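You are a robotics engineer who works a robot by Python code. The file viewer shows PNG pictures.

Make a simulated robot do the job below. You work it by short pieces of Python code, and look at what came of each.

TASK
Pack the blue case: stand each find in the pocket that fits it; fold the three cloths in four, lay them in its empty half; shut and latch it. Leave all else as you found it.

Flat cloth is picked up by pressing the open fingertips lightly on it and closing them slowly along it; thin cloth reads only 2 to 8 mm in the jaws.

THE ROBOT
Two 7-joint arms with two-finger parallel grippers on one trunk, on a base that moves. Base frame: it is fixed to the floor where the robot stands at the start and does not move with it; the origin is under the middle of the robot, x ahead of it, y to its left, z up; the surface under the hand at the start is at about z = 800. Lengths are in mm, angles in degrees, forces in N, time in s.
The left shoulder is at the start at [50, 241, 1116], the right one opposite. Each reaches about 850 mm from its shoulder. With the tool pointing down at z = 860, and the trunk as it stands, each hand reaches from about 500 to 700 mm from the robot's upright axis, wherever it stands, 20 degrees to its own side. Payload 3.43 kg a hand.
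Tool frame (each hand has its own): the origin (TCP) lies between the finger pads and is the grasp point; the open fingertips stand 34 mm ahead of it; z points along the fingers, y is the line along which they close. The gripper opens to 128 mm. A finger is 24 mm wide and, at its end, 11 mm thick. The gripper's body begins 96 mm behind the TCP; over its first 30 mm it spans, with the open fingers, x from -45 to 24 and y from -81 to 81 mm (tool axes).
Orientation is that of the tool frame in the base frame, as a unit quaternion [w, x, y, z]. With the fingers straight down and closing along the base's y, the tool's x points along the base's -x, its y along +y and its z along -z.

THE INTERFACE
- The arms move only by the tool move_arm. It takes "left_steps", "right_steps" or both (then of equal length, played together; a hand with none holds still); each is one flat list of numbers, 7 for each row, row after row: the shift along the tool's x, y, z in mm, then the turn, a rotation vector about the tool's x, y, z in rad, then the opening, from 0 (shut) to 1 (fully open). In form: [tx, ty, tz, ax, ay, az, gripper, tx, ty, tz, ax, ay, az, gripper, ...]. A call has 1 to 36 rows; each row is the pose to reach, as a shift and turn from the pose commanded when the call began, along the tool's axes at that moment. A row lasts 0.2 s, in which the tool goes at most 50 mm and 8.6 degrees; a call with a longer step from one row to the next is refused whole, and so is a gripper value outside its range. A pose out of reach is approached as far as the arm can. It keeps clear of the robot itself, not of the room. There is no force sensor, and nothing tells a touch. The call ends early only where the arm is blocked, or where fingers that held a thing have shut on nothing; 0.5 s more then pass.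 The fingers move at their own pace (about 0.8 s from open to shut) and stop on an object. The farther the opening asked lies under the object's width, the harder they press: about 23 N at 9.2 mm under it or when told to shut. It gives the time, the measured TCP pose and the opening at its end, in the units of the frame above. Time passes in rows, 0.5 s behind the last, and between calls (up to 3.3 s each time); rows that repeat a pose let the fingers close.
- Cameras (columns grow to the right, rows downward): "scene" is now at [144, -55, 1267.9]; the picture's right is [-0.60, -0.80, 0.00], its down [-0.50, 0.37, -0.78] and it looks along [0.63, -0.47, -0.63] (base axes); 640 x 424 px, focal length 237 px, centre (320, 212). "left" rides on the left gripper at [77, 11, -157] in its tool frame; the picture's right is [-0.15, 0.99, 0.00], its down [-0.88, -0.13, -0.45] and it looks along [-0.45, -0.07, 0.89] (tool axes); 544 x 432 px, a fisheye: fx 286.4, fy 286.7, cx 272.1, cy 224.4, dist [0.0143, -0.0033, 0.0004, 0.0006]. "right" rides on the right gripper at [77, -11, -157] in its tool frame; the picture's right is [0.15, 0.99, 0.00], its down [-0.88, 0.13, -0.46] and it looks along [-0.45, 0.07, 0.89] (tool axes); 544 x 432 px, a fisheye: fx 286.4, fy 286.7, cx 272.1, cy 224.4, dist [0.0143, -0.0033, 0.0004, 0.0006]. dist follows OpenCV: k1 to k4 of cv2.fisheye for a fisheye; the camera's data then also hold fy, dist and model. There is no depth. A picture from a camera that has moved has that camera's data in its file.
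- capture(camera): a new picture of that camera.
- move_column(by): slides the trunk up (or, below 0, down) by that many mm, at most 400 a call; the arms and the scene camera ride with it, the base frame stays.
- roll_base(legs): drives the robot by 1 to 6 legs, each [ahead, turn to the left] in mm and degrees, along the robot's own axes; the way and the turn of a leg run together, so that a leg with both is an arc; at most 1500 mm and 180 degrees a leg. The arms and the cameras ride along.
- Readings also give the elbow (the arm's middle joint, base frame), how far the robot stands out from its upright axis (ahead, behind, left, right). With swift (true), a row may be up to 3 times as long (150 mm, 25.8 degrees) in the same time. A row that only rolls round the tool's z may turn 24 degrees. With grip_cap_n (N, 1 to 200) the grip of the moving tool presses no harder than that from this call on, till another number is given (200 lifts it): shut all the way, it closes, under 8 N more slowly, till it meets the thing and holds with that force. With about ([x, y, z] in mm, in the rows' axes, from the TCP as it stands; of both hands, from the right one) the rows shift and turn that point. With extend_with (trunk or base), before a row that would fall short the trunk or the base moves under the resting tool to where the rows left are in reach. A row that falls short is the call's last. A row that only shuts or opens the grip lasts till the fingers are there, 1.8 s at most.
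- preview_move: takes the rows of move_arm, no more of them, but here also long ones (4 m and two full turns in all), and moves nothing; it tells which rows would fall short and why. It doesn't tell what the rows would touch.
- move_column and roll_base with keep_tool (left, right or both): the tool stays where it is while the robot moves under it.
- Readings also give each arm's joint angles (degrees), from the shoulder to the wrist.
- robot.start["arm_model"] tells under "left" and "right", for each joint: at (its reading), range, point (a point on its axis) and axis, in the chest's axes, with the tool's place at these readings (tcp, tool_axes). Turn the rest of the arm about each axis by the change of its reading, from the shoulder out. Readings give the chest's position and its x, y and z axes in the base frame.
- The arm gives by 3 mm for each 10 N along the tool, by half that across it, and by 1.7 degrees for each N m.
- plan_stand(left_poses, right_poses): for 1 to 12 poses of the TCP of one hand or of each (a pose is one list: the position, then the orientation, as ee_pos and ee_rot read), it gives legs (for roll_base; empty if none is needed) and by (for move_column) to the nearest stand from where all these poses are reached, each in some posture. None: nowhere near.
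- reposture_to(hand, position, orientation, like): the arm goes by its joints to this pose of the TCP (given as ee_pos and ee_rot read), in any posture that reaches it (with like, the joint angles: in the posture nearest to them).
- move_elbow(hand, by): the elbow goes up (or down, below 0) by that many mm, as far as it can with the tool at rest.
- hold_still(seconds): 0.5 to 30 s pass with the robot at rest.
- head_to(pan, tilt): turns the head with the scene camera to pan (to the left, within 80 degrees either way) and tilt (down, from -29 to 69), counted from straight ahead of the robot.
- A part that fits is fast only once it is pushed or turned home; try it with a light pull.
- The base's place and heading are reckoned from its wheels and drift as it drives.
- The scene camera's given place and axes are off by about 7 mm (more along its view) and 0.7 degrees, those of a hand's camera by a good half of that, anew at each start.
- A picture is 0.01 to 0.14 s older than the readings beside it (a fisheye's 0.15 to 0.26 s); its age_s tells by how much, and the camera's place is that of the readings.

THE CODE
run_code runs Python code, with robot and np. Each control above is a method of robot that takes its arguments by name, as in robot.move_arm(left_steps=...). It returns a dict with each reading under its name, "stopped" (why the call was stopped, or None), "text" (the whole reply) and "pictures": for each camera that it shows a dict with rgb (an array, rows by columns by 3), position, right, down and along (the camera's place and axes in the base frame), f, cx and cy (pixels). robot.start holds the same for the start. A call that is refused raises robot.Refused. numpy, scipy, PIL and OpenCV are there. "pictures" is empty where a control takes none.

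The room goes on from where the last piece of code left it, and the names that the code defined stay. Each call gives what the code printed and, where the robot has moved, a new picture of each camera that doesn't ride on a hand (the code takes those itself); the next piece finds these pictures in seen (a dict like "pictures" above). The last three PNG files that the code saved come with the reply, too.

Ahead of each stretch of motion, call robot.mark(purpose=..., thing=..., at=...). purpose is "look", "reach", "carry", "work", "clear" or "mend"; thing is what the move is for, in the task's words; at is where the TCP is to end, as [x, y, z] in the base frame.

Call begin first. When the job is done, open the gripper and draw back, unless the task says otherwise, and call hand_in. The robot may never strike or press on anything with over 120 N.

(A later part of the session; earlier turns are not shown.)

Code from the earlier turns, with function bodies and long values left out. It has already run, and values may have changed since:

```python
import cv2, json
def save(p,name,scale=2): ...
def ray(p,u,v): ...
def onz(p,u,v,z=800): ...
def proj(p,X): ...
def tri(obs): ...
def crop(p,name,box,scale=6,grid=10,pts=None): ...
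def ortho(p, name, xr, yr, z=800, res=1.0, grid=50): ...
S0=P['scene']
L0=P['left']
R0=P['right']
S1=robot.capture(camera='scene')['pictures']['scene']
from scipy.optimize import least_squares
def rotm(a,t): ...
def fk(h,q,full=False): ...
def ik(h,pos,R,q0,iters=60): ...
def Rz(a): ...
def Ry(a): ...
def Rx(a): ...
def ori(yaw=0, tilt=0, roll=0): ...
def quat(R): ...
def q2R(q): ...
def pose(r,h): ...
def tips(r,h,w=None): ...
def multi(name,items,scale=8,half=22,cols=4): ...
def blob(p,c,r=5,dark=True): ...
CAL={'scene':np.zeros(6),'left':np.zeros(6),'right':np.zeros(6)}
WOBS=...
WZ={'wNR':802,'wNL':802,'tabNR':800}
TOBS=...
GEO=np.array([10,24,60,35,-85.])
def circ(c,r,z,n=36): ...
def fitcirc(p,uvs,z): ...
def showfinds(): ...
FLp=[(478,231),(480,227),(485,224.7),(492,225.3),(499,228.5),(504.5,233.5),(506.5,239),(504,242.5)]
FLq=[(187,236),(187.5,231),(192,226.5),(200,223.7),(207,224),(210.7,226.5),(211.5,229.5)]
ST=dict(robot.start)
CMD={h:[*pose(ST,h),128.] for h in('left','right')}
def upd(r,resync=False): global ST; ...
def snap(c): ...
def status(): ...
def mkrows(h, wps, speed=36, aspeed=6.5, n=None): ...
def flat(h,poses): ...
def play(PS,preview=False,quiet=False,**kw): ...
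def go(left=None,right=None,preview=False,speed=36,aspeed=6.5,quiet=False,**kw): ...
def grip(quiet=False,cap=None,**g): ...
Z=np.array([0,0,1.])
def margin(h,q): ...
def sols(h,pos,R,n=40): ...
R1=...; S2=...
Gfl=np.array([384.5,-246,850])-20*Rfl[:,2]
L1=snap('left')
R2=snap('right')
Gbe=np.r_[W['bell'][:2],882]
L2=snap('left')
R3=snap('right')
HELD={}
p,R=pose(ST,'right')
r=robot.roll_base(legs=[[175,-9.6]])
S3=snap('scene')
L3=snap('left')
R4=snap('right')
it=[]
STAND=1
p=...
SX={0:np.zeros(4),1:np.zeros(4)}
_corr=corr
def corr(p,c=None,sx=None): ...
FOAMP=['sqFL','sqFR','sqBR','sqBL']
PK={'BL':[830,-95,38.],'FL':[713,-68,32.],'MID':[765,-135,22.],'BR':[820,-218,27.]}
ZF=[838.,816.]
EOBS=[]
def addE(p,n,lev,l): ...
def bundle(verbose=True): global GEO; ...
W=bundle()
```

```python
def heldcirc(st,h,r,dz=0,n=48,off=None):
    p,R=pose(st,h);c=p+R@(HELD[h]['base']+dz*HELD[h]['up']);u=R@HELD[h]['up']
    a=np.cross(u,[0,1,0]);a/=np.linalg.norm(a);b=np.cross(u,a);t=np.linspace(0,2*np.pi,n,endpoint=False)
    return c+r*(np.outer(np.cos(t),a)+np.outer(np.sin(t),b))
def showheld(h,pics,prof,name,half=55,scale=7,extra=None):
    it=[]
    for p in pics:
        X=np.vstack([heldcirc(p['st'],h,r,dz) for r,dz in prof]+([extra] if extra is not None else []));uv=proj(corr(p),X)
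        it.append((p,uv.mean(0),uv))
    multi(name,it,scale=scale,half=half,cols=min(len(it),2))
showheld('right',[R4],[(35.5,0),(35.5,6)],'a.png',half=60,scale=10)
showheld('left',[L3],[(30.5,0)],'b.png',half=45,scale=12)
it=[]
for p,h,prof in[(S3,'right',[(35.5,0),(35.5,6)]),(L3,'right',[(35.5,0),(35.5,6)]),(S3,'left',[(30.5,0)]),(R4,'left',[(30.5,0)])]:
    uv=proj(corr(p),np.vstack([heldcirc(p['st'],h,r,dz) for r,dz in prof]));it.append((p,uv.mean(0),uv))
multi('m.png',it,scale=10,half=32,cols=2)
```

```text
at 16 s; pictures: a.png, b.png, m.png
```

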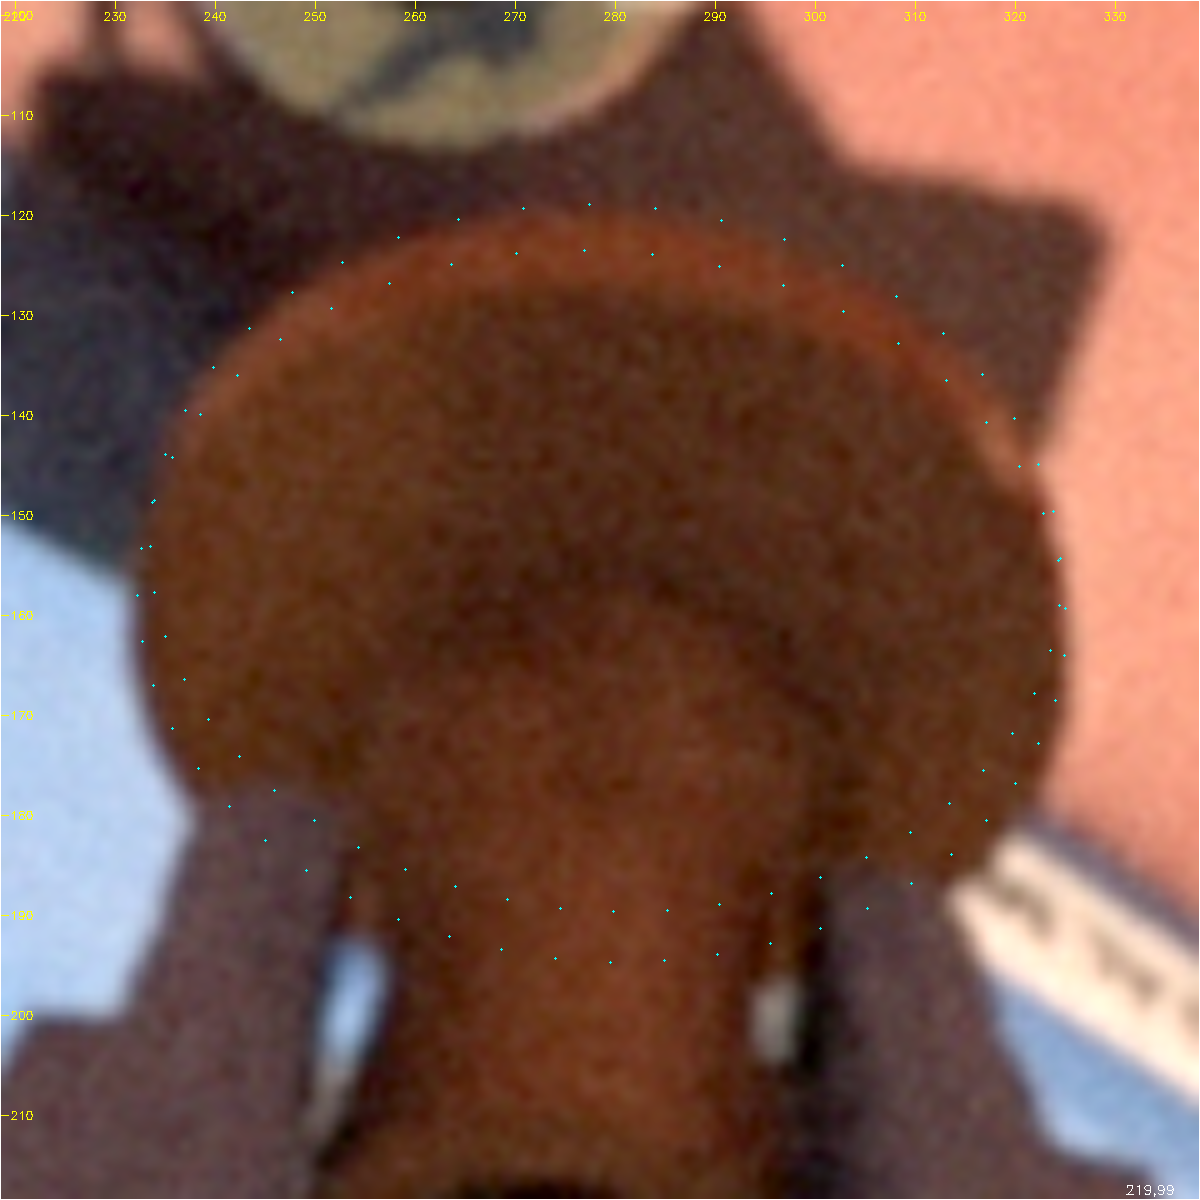

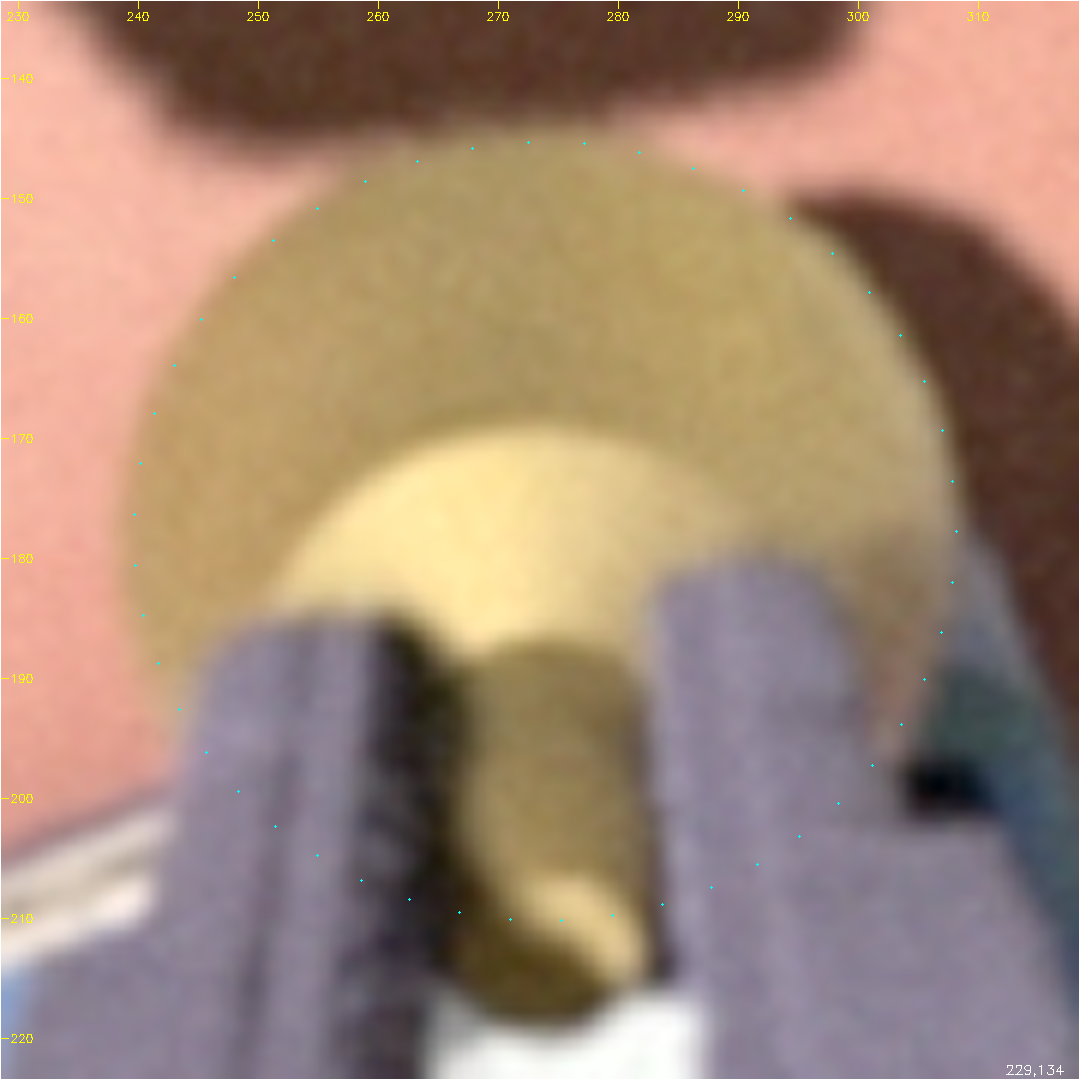

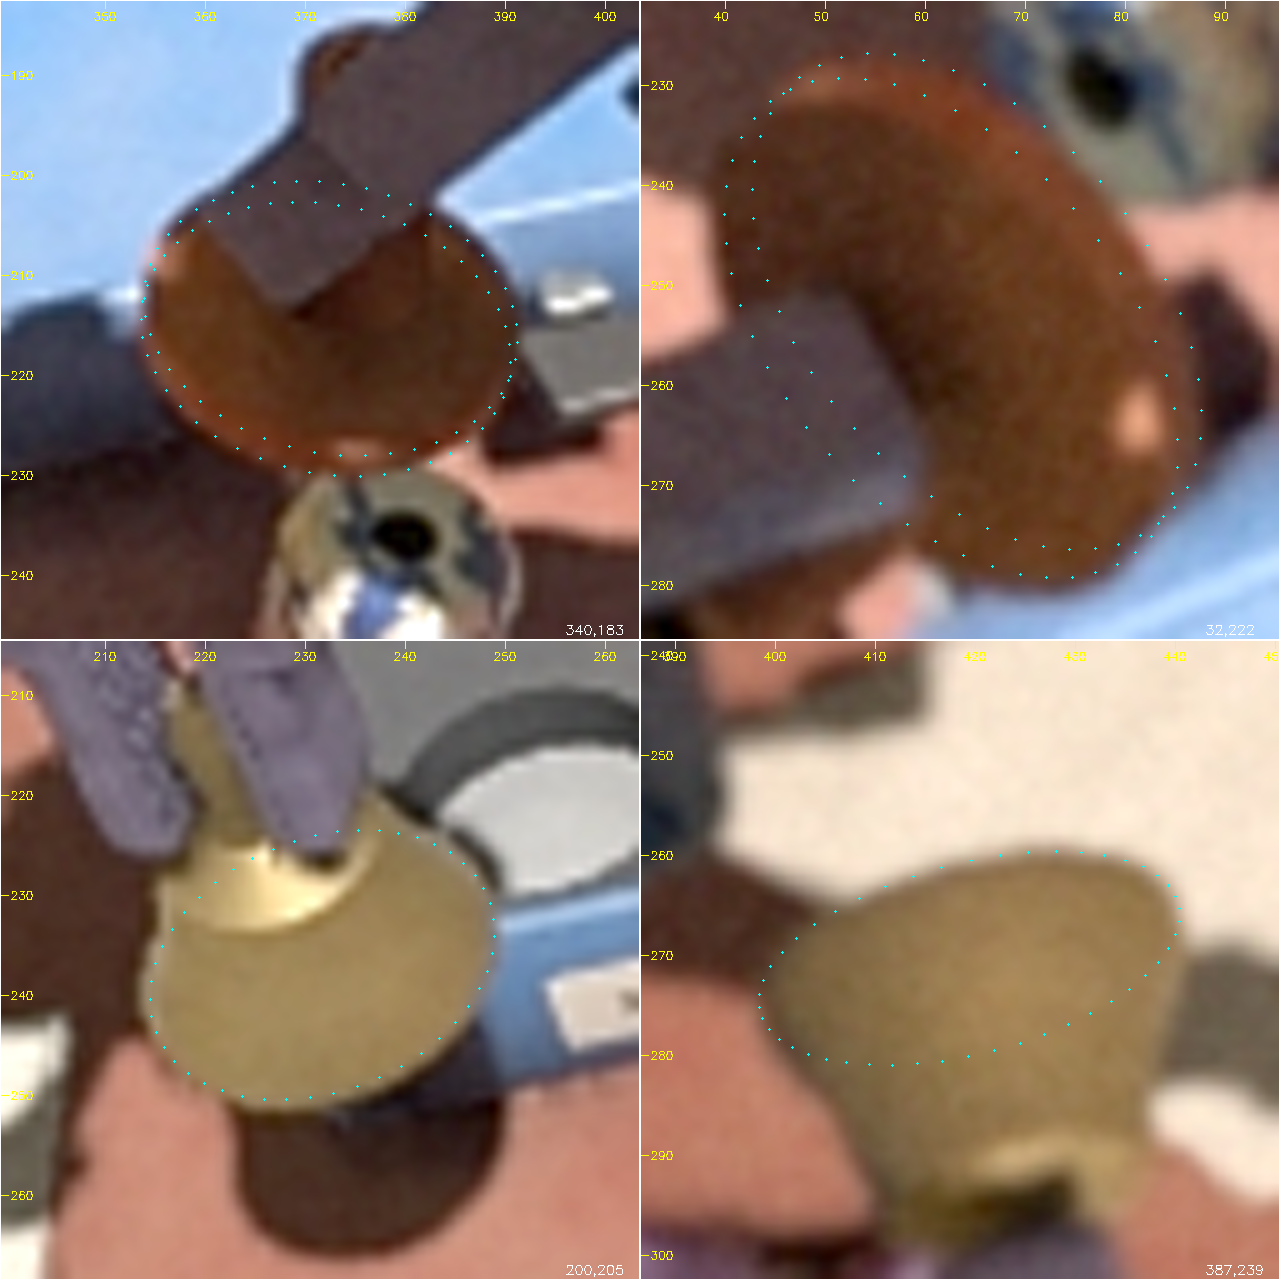

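```python
HELD['left']['base']=np.array([-0.39,-0.4,79.2])
def tcp_for(h,c,zb,R): return np.r_[c[0],c[1],zb]-R@HELD[h]['base']
Rl=ori(-25,0)
robot.mark(purpose='carry',thing='brass bell to its pocket',at=[float(x) for x in tcp_for('left',PK['FL'],818,Rl)])
go(left=[(tcp_for('left',PK['FL']+[-8,3,0],885,Rl),Rl,0),(tcp_for('left',PK['FL'],852,Rl),Rl,0,18)])
L4=snap('left');S4=snap('scene')
ex=circ(PK['FL'],PK['FL'][2],ZF[0],48)
showheld('left',[L4],[(30.7,0)],'a.png',half=50,scale=12,extra=ex)
showheld('left',[S4],[(30.7,0)],'b.png',half=30,scale=16,extra=ex)
save(L4,'c.png')
```

```text
left [714.4 -67.8 931.6] err [-0.24 -0.49  0.4 ] ang 0.4 w 15.2 q [95.0, 9.9, -88.5, 65.7, 93.4, -94.4, 40.9] elb [573.0, 196.0, 1145.0]
right [ 544.2 -281.   984.9] err [ 0.3 -0.2  0.1] ang 0.0 w 31.0 q [104.5, 66.6, -87.8, 132.5, 89.1, -76.5, 38.0] elb [270.0, -556.0, 1153.0]
t 18.3 base [174.1, -15.2, -9.5] chest [173.9, -14.8, 1117.2] stopped None
at 18 s; pictures: scene, a.png, b.png, c.png
```

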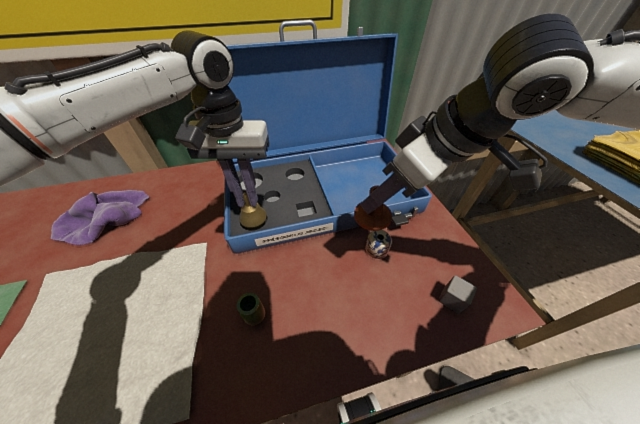

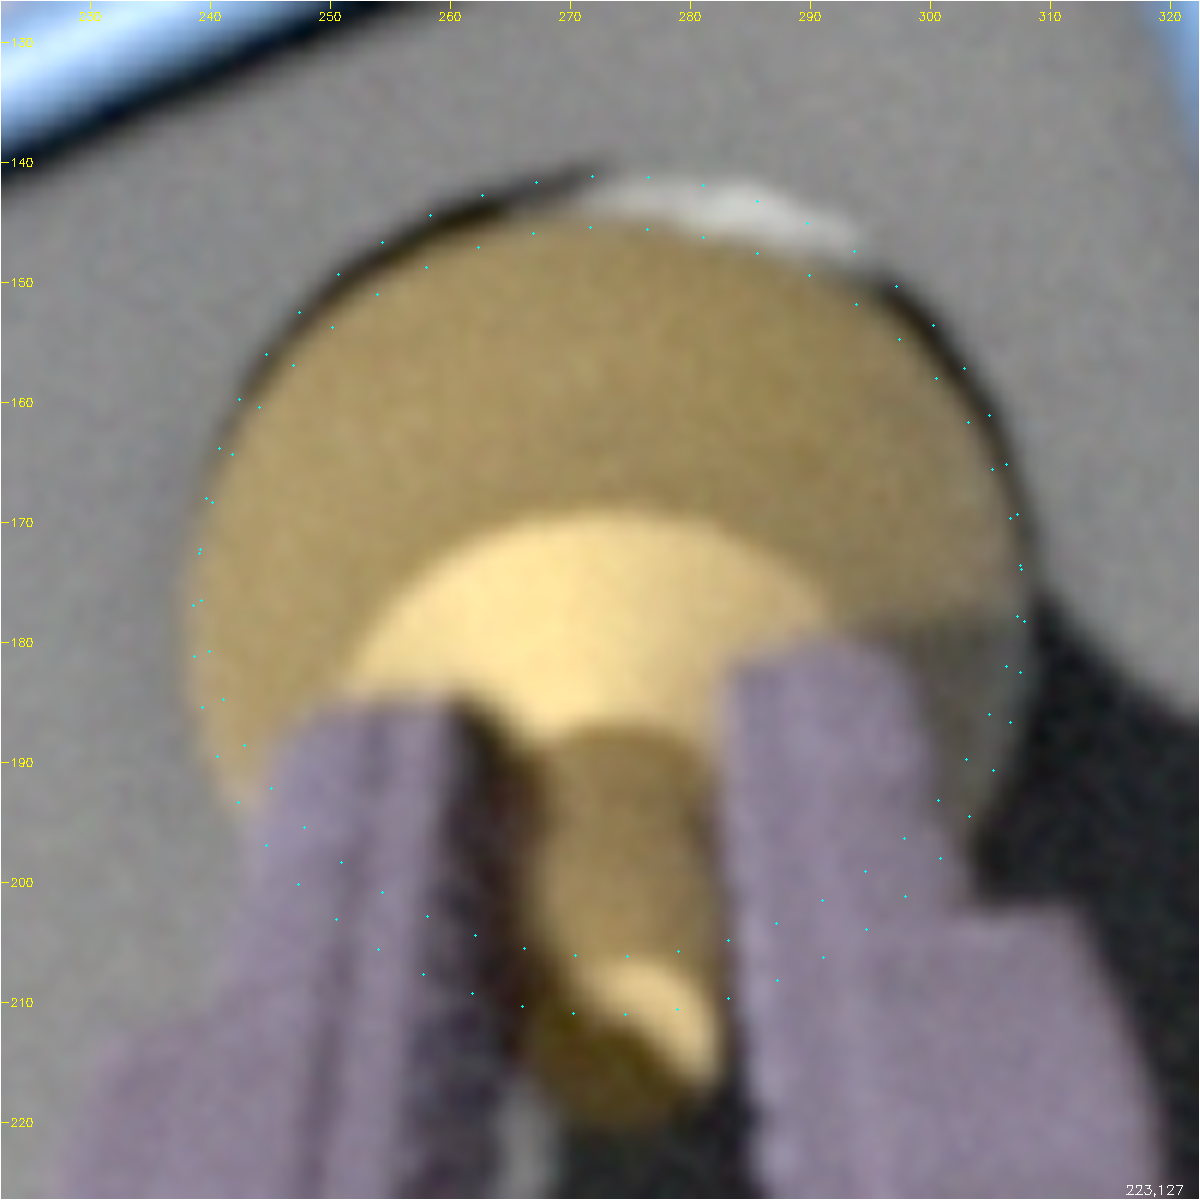

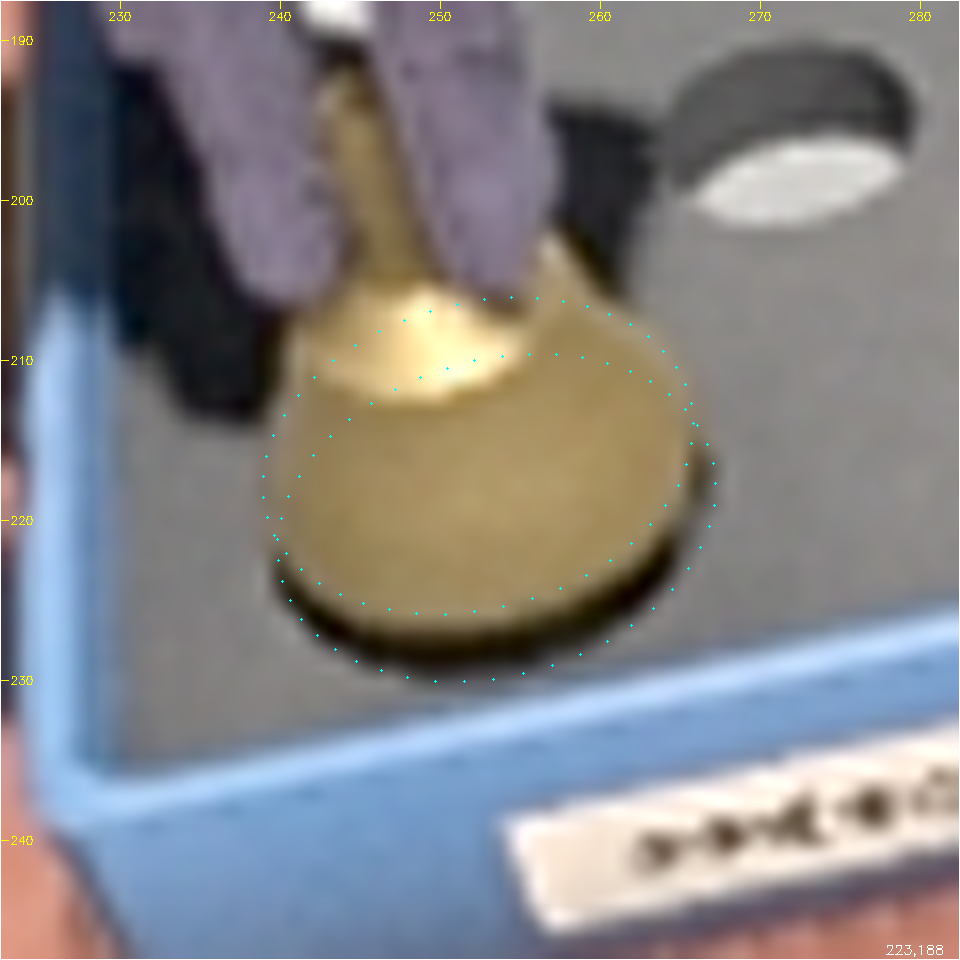

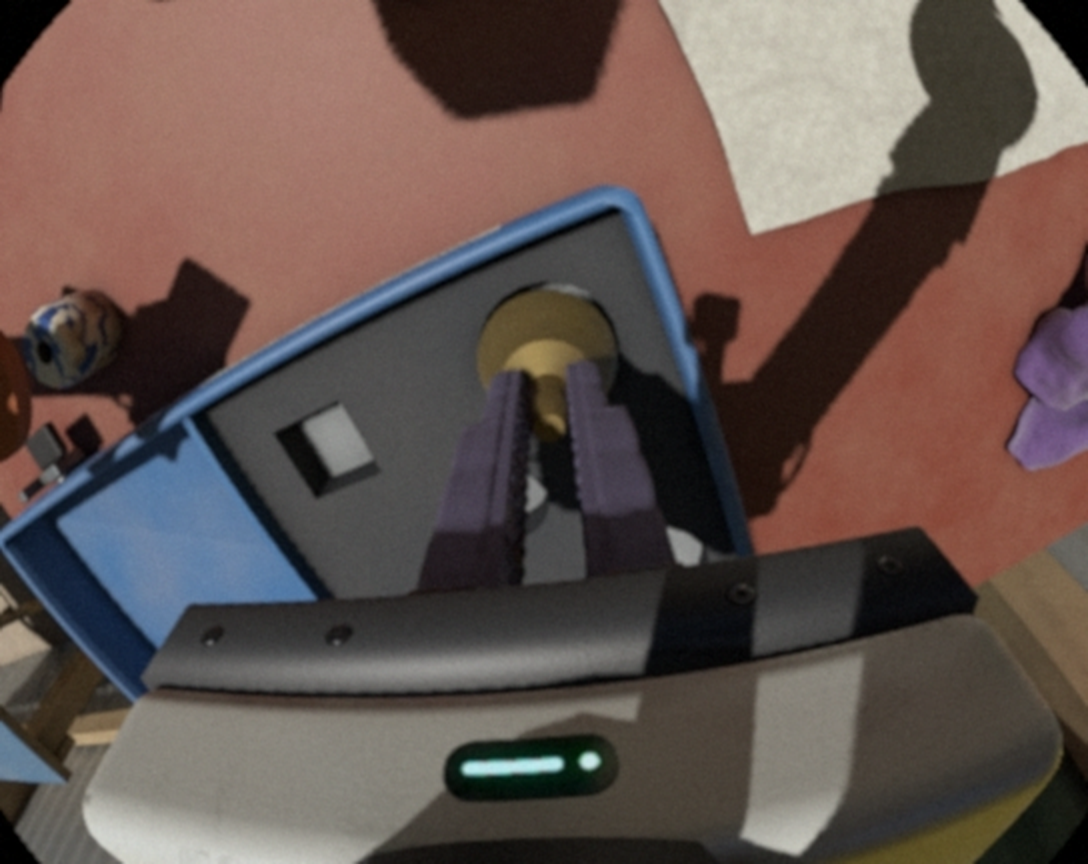

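```python
def shift_px(a,b,box):
    x0,y0,x1,y1=box;A=cv2.cvtColor(a['rgb'],cv2.COLOR_RGB2GRAY).astype(np.float32);B=cv2.cvtColor(b['rgb'],cv2.COLOR_RGB2GRAY).astype(np.float32)
    m=cv2.matchTemplate(B[y0-10:y1+10,x0-10:x1+10],A[y0:y1,x0:x1],cv2.TM_CCOEFF_NORMED);_,v,_,l=cv2.minMaxLoc(m);return l[0]-10,l[1]-10,round(v,2)
c=PK['FL'][:2]+[0.7,0.2]
go(left=[(tcp_for('left',c,832,Rl),Rl,0,9)])
L5=snap('left');sh=shift_px(L4,L5,(262,162,286,192));print(sh)
ez=(pose(ST,'left')[0]-CMD['left'][0])[2]
if ez<1.2 and abs(sh[0])<=1 and abs(sh[1])<=1:
    go(left=[(tcp_for('left',c,818.5,Rl),Rl,0,7)])
    L5=snap('left');print(shift_px(L4,L5,(262,162,286,192)))
showheld('left',[L5],[(30.7,0)],'a.png',half=55,scale=9,extra=ex)
```

```text
left [715.2 -67.1 911.8] err [-0.14  0.01  0.6 ] ang 0.4 w 15.2 q [93.0, 10.2, -89.1, 66.1, 92.0, -92.7, 41.0] elb [573.0, 197.0, 1134.0]
right [ 544.4 -281.   985. ] err [ 0.5 -0.2  0.2] ang 0.0 w 31.0 q [104.5, 66.6, -87.8, 132.5, 89.1, -76.5, 38.1] elb [270.0, -556.0, 1153.0]
t 19.2 base [174.1, -15.2, -9.5] chest [174.0, -14.8, 1117.2] stopped None
(0, 0, 1.0)
left [714.9 -66.8 898.2] err [-0.44  0.31  0.5 ] ang 0.4 w 15.2 q [91.7, 10.3, -89.5, 66.5, 91.1, -91.6, 41.2] elb [574.0, 198.0, 1127.0]
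right [ 544.4 -281.   985. ] err [ 0.5 -0.2  0.2] ang 0.0 w 31.0 q [104.5, 66.6, -87.8, 132.5, 89.1, -76.5, 38.1] elb [270.0, -556.0, 1153.0]
t 20.0 base [174.1, -15.2, -9.5] chest [174.0, -14.8, 1117.2] stopped None
(0, 0, 1.0)
at 20 s; pictures: scene, a.png
```

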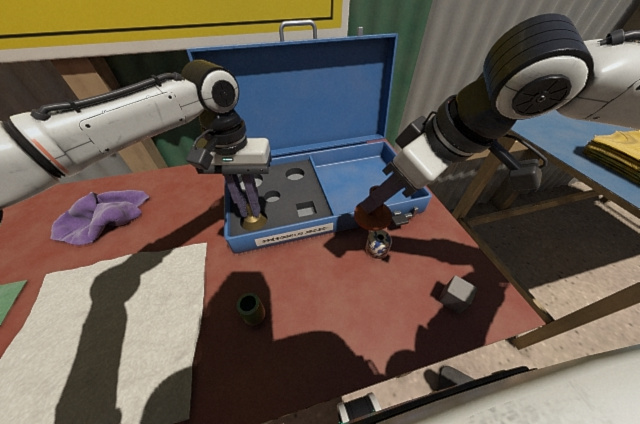

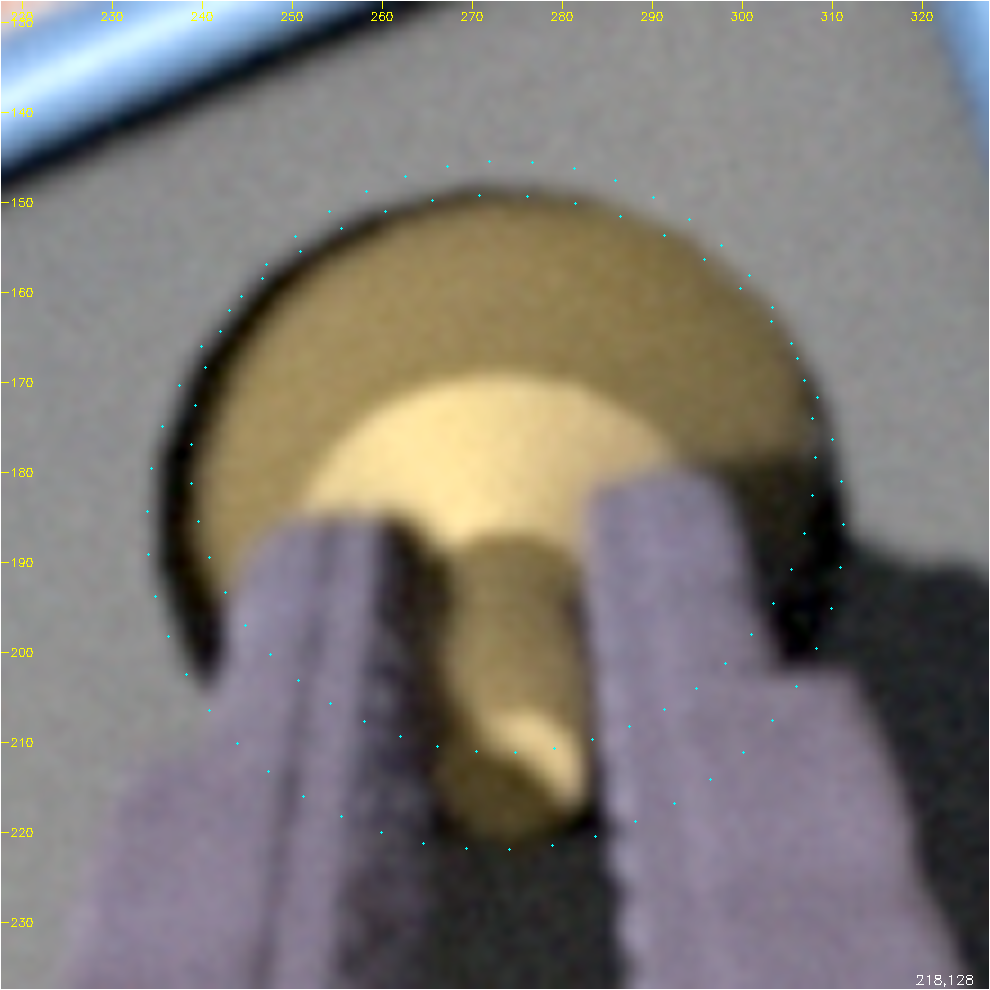

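```python
robot.mark(purpose='clear',thing='brass bell',at=[715,-67,960])
grip(left=40,quiet=True)
L6=snap('left');print('drop',shift_px(L4,L6,(262,162,286,192)))
Rj=ori(-25,15);Gj=np.r_[W['jar'][:2],838]-24*Rj[:,2]
HELD['right']['base']=np.array([21.24,-0.17,64.07])+1.3*HELD['right']['up']
Rr=ori(14,26)
pl=CMD['left'][0]
A=mkrows('left',[(pl+[0,0,50],None,44),(Gj+[40,-10,90],Rj,66),(Gj+45*Z,Rj,66)])
B=mkrows('right',[(tcp_for('right',PK['BL']+[-60,-45,0],905,Rr),Rr,0),(tcp_for('right',PK['BL'],853,Rr),Rr,0,22)])
B=[tuple(CMD['right'])]*4+B
play({'left':A,'right':B},preview=True)
print(len(A),len(B))
```

```text
drop (4, 0, 0.81)
17 rows; every row is in reach
8 17
at 21 s; pictures: scene
```

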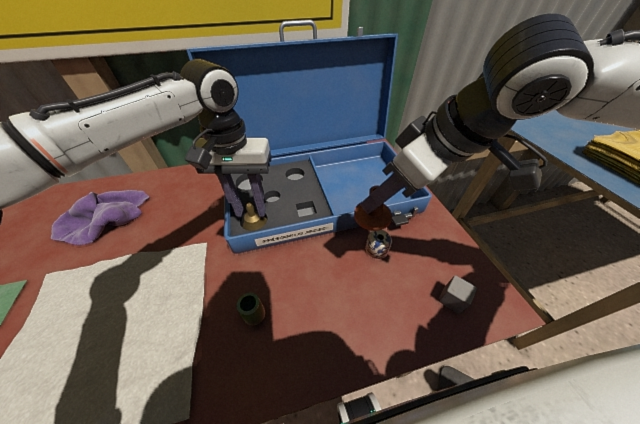

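```python
showheld('left',[L6],[(30.7,0)],'c.png',half=55,scale=7,extra=ex)
robot.mark(purpose='carry',thing='terracotta flask to its pocket',at=[float(x) for x in tcp_for('right',PK['BL'],818,Rr)])
play({'left':A,'right':B})
R5=snap('right');L7=snap('left');S5=snap('scene')
ex=circ(PK['BL'],PK['BL'][2],ZF[0],48)
showheld('right',[R5],[(35.5,0)],'a.png',half=60,scale=10,extra=ex)
save(R5,'b.png')
```

```text
left [509.8  -9.4 906.1] err [-0.23 -0.03 -0.08] ang 0.2 w 66.2 q [95.4, 29.0, -90.7, 134.1, 79.6, -87.9, 90.2] elb [562.0, 298.0, 1142.0]
right [853.2 -94.2 919.2] err [ 0.43 -0.19  0.6 ] ang 0.2 w 31.0 q [92.1, -4.4, -91.3, 39.4, 82.8, -66.4, 22.0] elb [493.0, -270.0, 1127.0]
t 25.2 base [174.1, -15.2, -9.5] chest [173.9, -14.7, 1116.3] stopped None
at 25 s; pictures: scene, c.png, a.png, b.png
```

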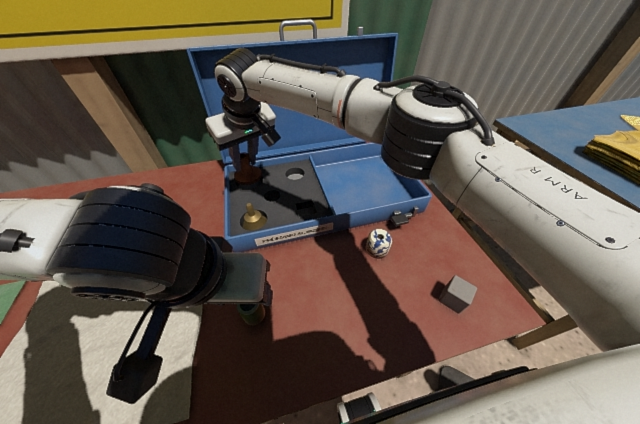

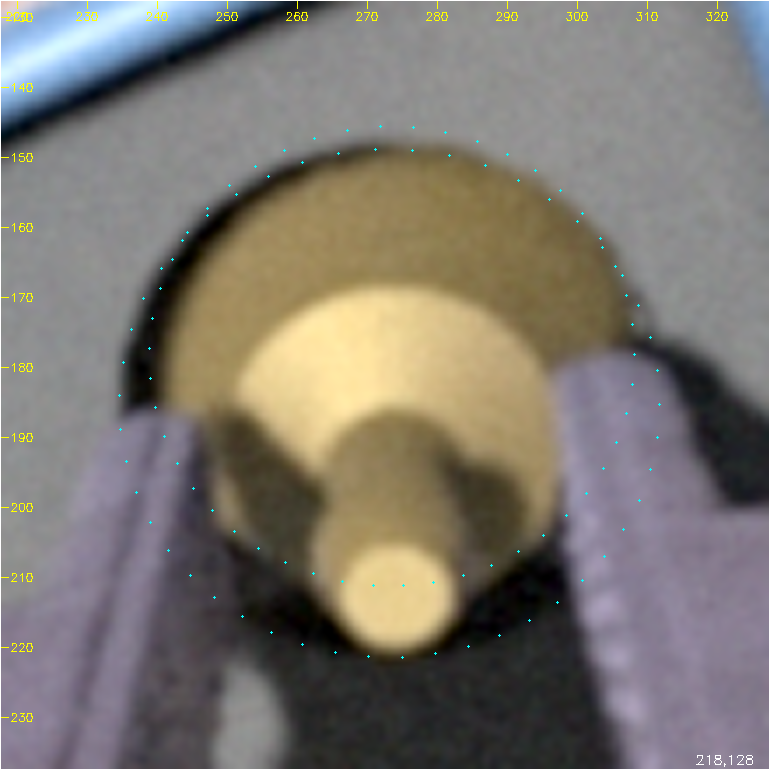

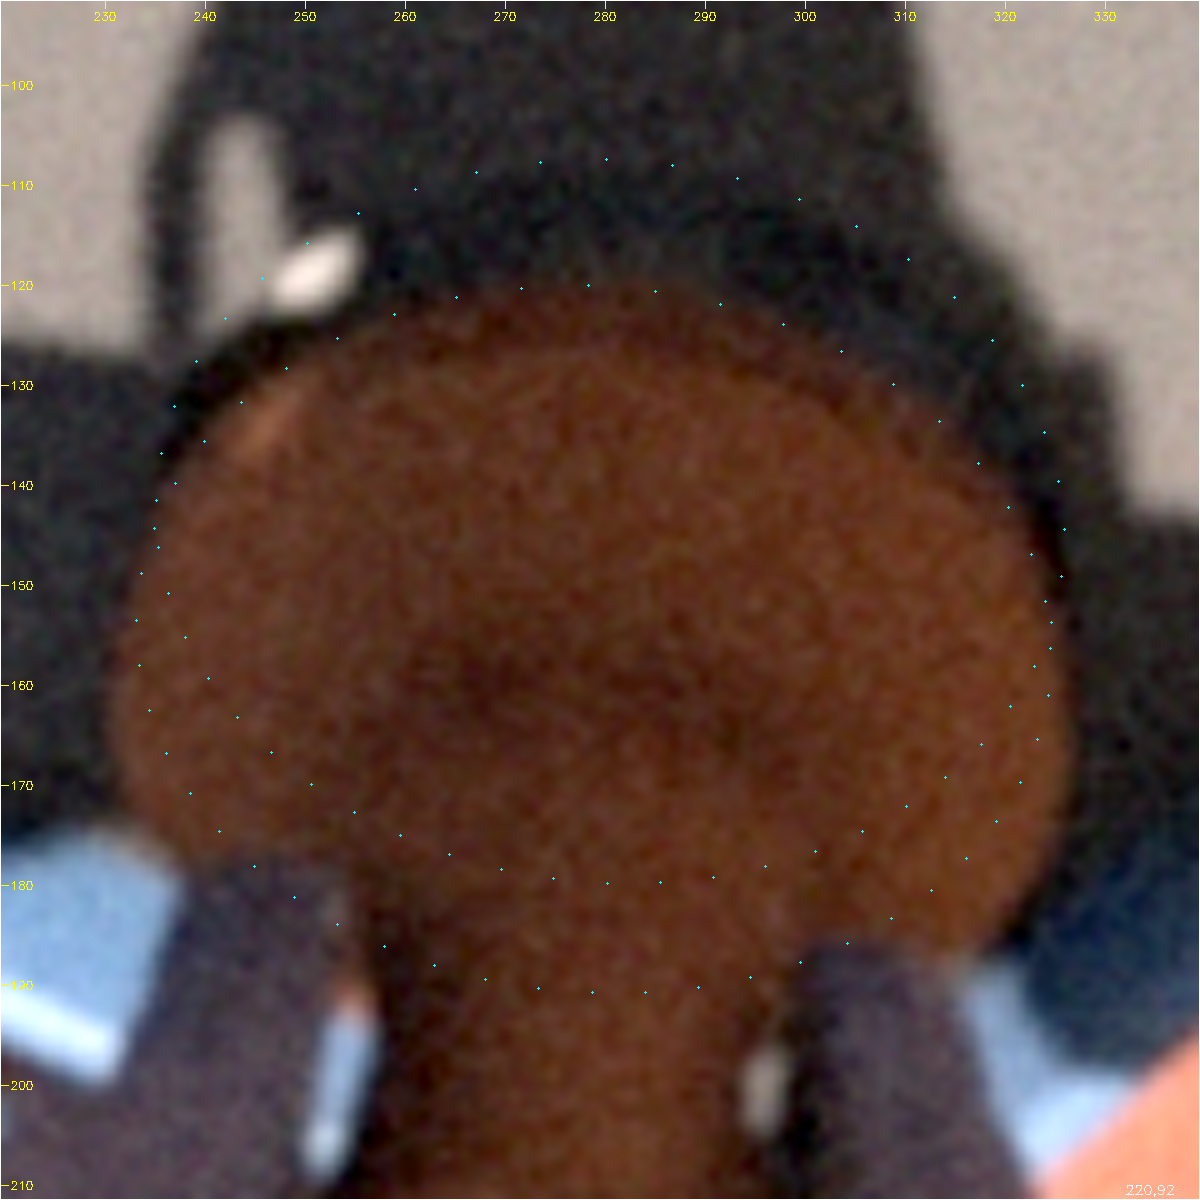

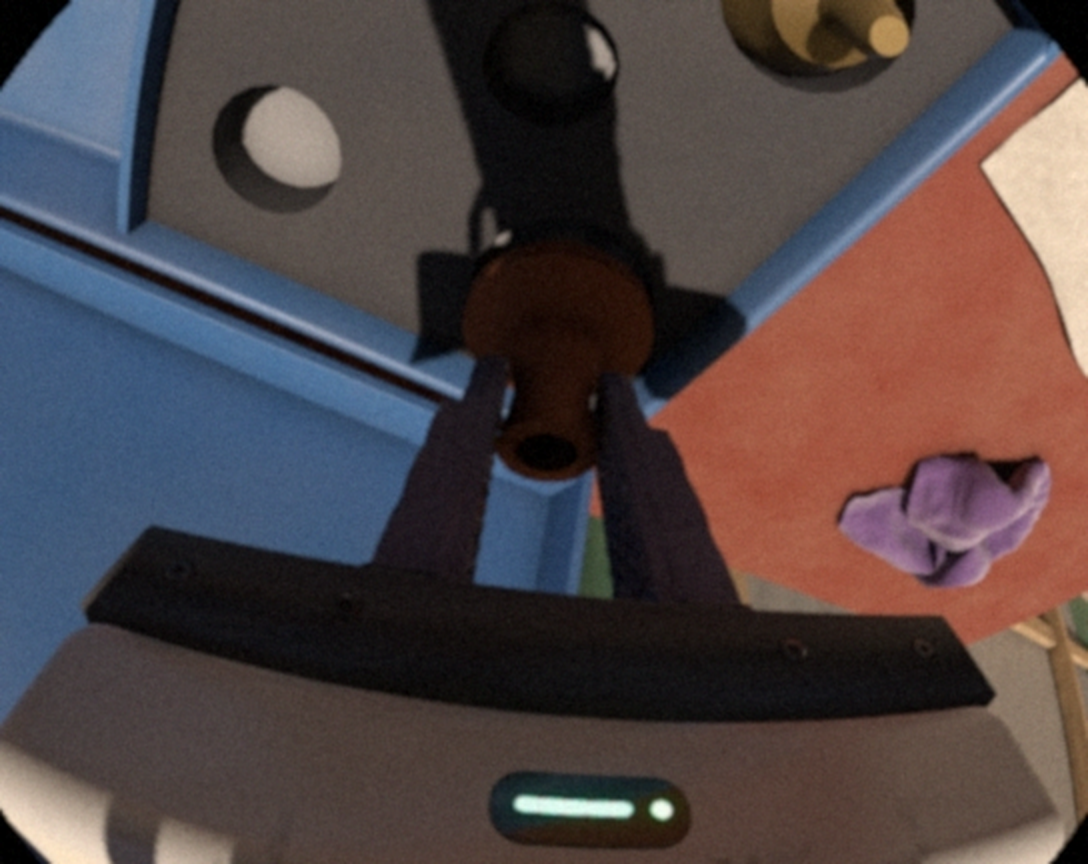

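```python
def snapn(c,n=6):
    ps=[snap(c) for i in range(n)];p=ps[-1];p['f32']=np.mean([q['rgb'].astype(np.float32) for q in ps],0);p['rgb']=p['f32'].round().astype(np.uint8);return p
def enh(p,name,box,lo,hi,scale=8,pts=None):
    q=dict(p);f=p.get('f32',p['rgb'].astype(np.float32));q['rgb']=(255*np.clip((cv2.GaussianBlur(f,(0,0),0.6)-lo)/(hi-lo),0,1)).astype(np.uint8);crop(q,name,box,scale,10,pts)
R5=snapn('right',8)
pts=proj(corr(R5),np.vstack([circ(PK[n],PK[n][2],ZF[0],48) for n in PK]+[heldcirc(R5['st'],'right',35.5)]))
enh(R5,'a.png',(220,90,340,200),5,45,10,pts)
enh(R5,'b.png',(95,0,325,120),5,120,6,pts)
```

```text
at 25 s; pictures: a.png, b.png
```

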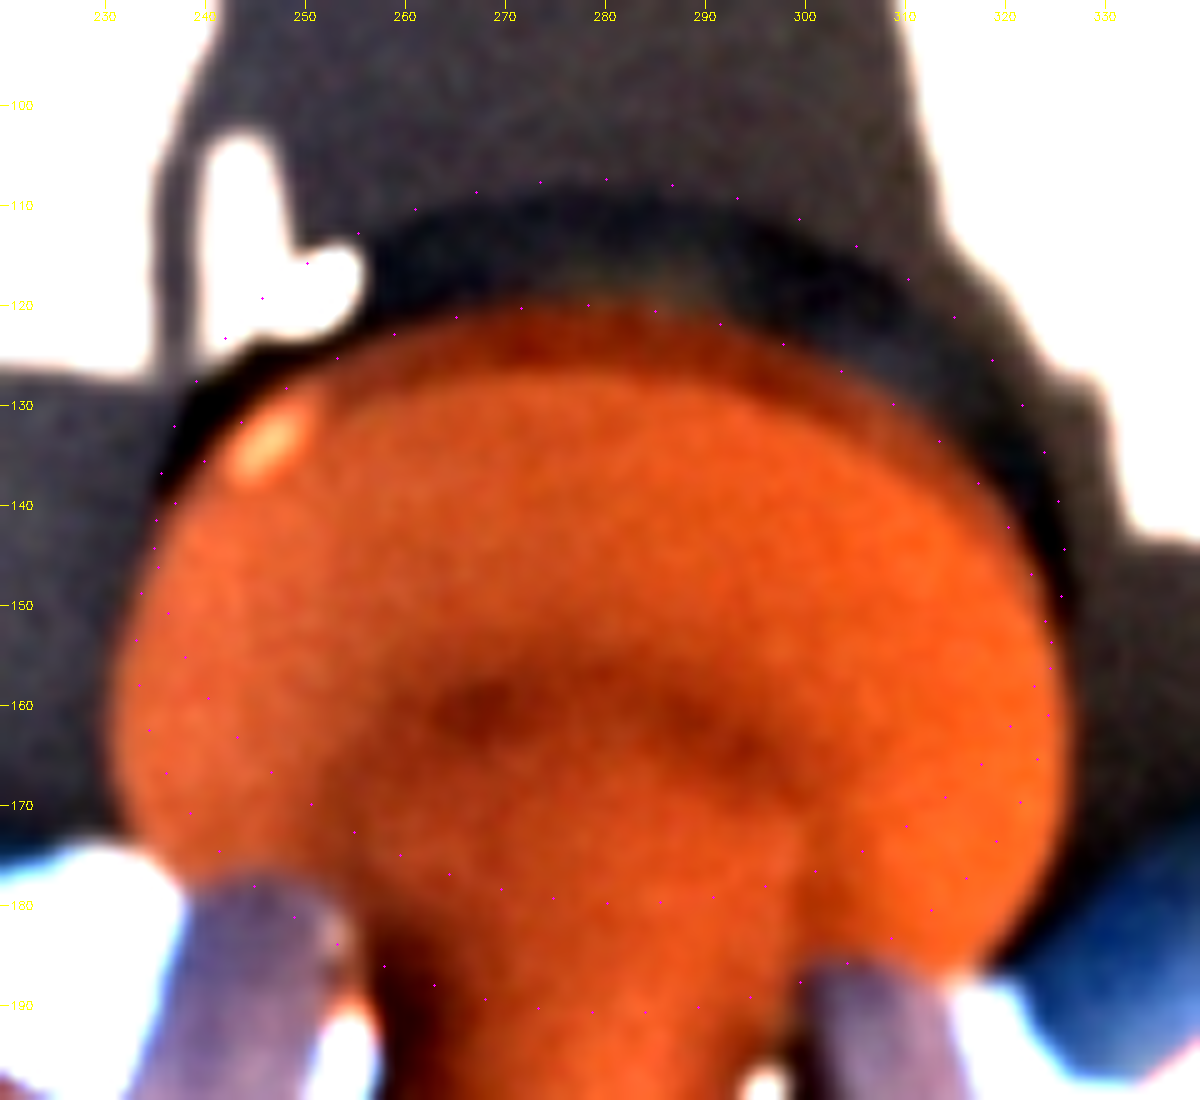

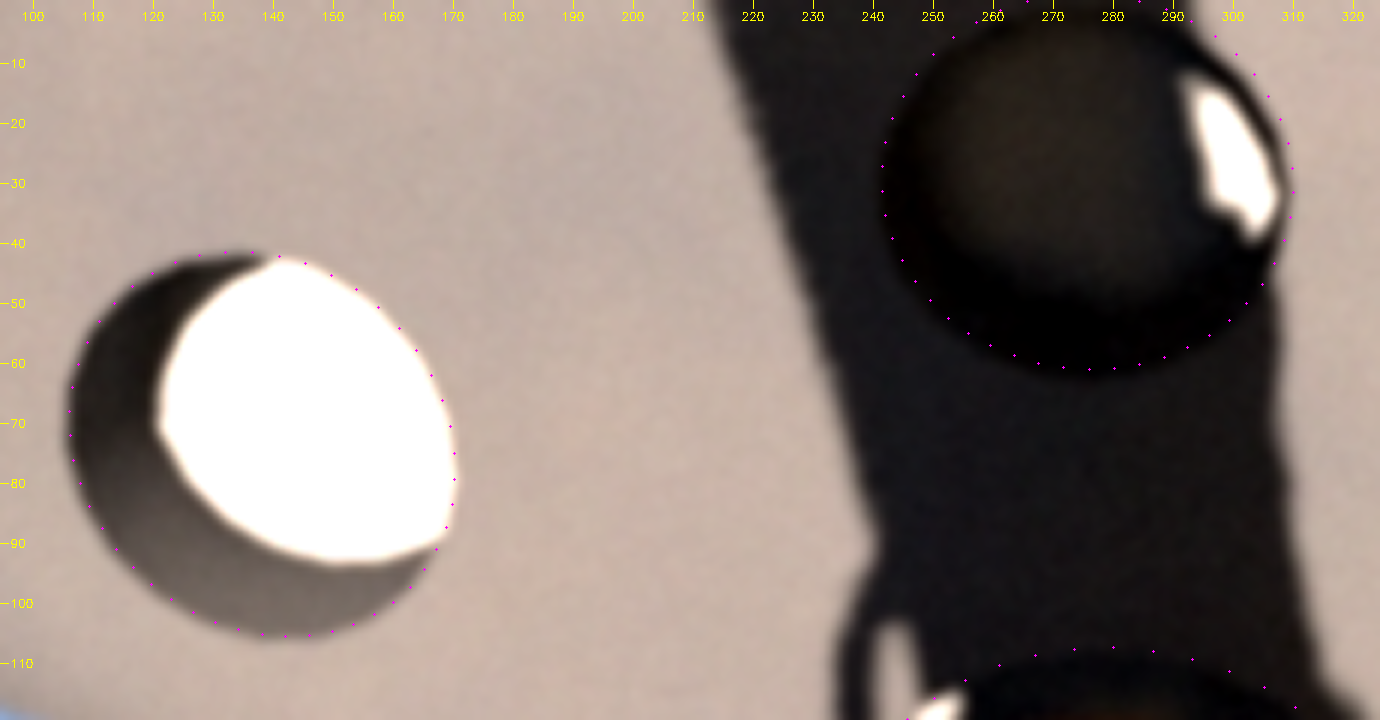

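```python
c=PK['BL'][:2]+[0.4,-0.3]
go(right=[(tcp_for('right',c,832,Rr),Rr,0,9)])
R6=snapn('right',2);sh=shift_px(R5,R6,(255,205,292,240));print(sh)
ez=(pose(ST,'right')[0]-CMD['right'][0])[2]
if ez<1.4 and abs(sh[0])<=1 and abs(sh[1])<=1:
    go(right=[(tcp_for('right',c,817.5,Rr),Rr,0,7)])
    R6=snapn('right',2);print(shift_px(R5,R6,(255,205,292,240)))
showheld('right',[R6],[(35.5,0)],'a.png',half=65,scale=7,extra=ex)
L7=snapn('left',5)
jc=W['jar']
pts=proj(corr(L7),np.vstack([circ(jc,r,z,36) for r,z in[(17,803),(20,825),(17.5,857.5)]]))
multi('b.png',[(L7,pts.mean(0),pts)],scale=10,half=50,cols=1)
```

```text
left [509.8  -9.4 906.2] err [-0.23 -0.03  0.02] ang 0.2 w 66.2 q [95.4, 29.0, -90.7, 134.1, 79.6, -87.9, 90.2] elb [562.0, 298.0, 1143.0]
right [853.7 -94.4 898. ] err [ 0.53 -0.09  0.4 ] ang 0.2 w 31.0 q [89.9, -4.4, -91.7, 39.2, 81.5, -64.6, 22.2] elb [493.0, -270.0, 1115.0]
t 26.2 base [174.1, -15.2, -9.5] chest [173.9, -14.7, 1116.3] stopped None
(-1, 0, 0.97)
left [509.8  -9.4 906.2] err [-0.23 -0.03  0.02] ang 0.2 w 66.2 q [95.4, 29.0, -90.7, 134.1, 79.6, -87.9, 90.2] elb [562.0, 298.0, 1143.0]
right [854.1 -94.5 883.8] err [ 0.93 -0.19  0.7 ] ang 0.2 w 31.0 q [88.5, -4.7, -91.9, 38.7, 80.7, -63.5, 22.2] elb [493.0, -268.0, 1108.0]
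t 27.0 base [174.1, -15.2, -9.5] chest [173.9, -14.7, 1116.3] stopped None
(0, 0, 0.97)
at 27 s; pictures: scene, a.png, b.png
```

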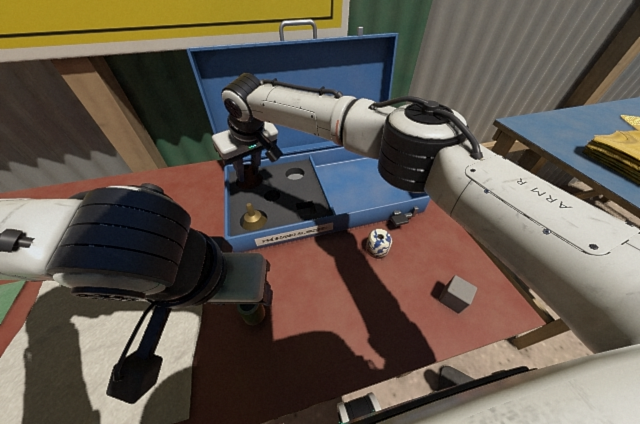

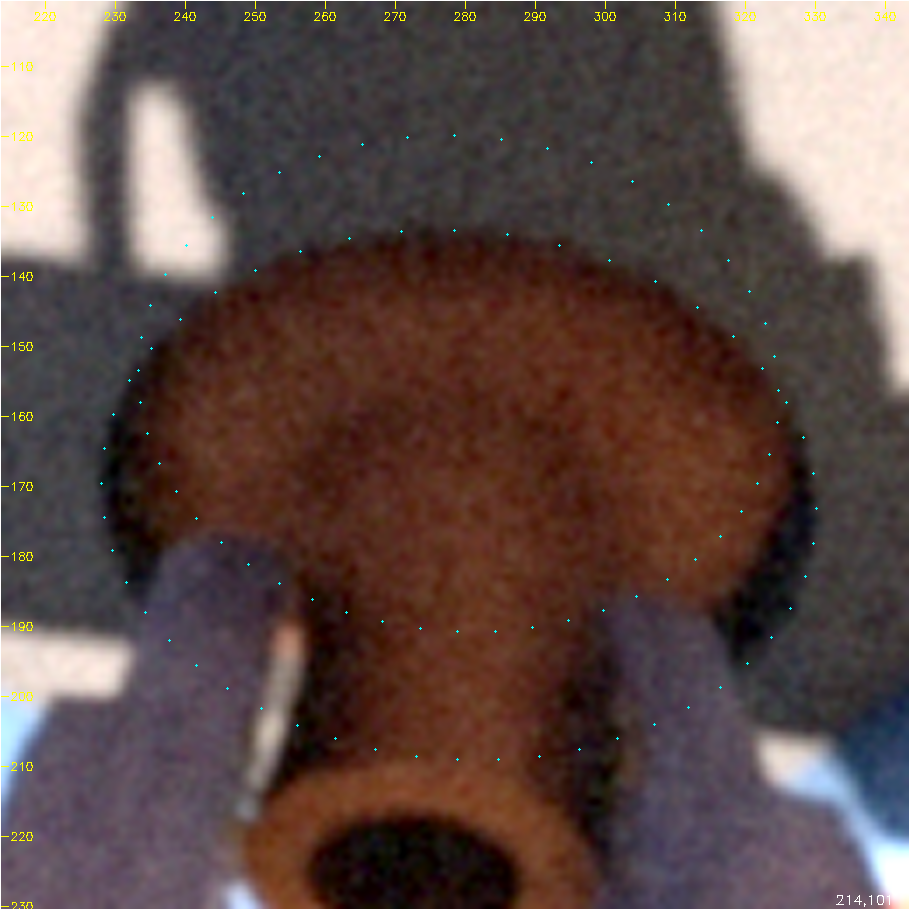

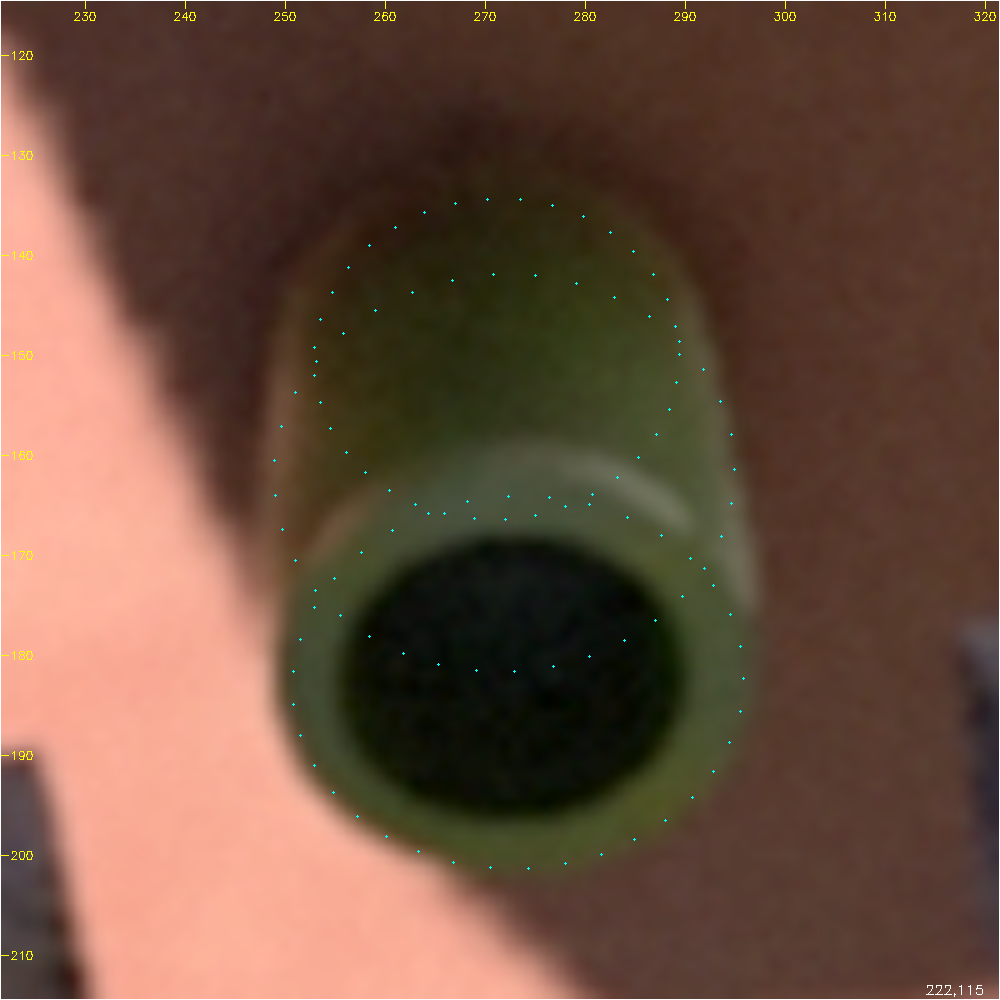

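```python
vc=W['vase'];it=[]
prof=[(22,803),(25.3,815),(25.3,828),(24,838),(17,847)]
for p in(R2,R4,S3,L4,S5,R1):
    pts=proj(corr(p),np.vstack([circ(vc,r,z,30) for r,z in prof]));it.append((p,pts.mean(0),pts))
multi('m.png',it,scale=7,half=38,cols=3)
```

```text
at 27 s; pictures: m.png
```

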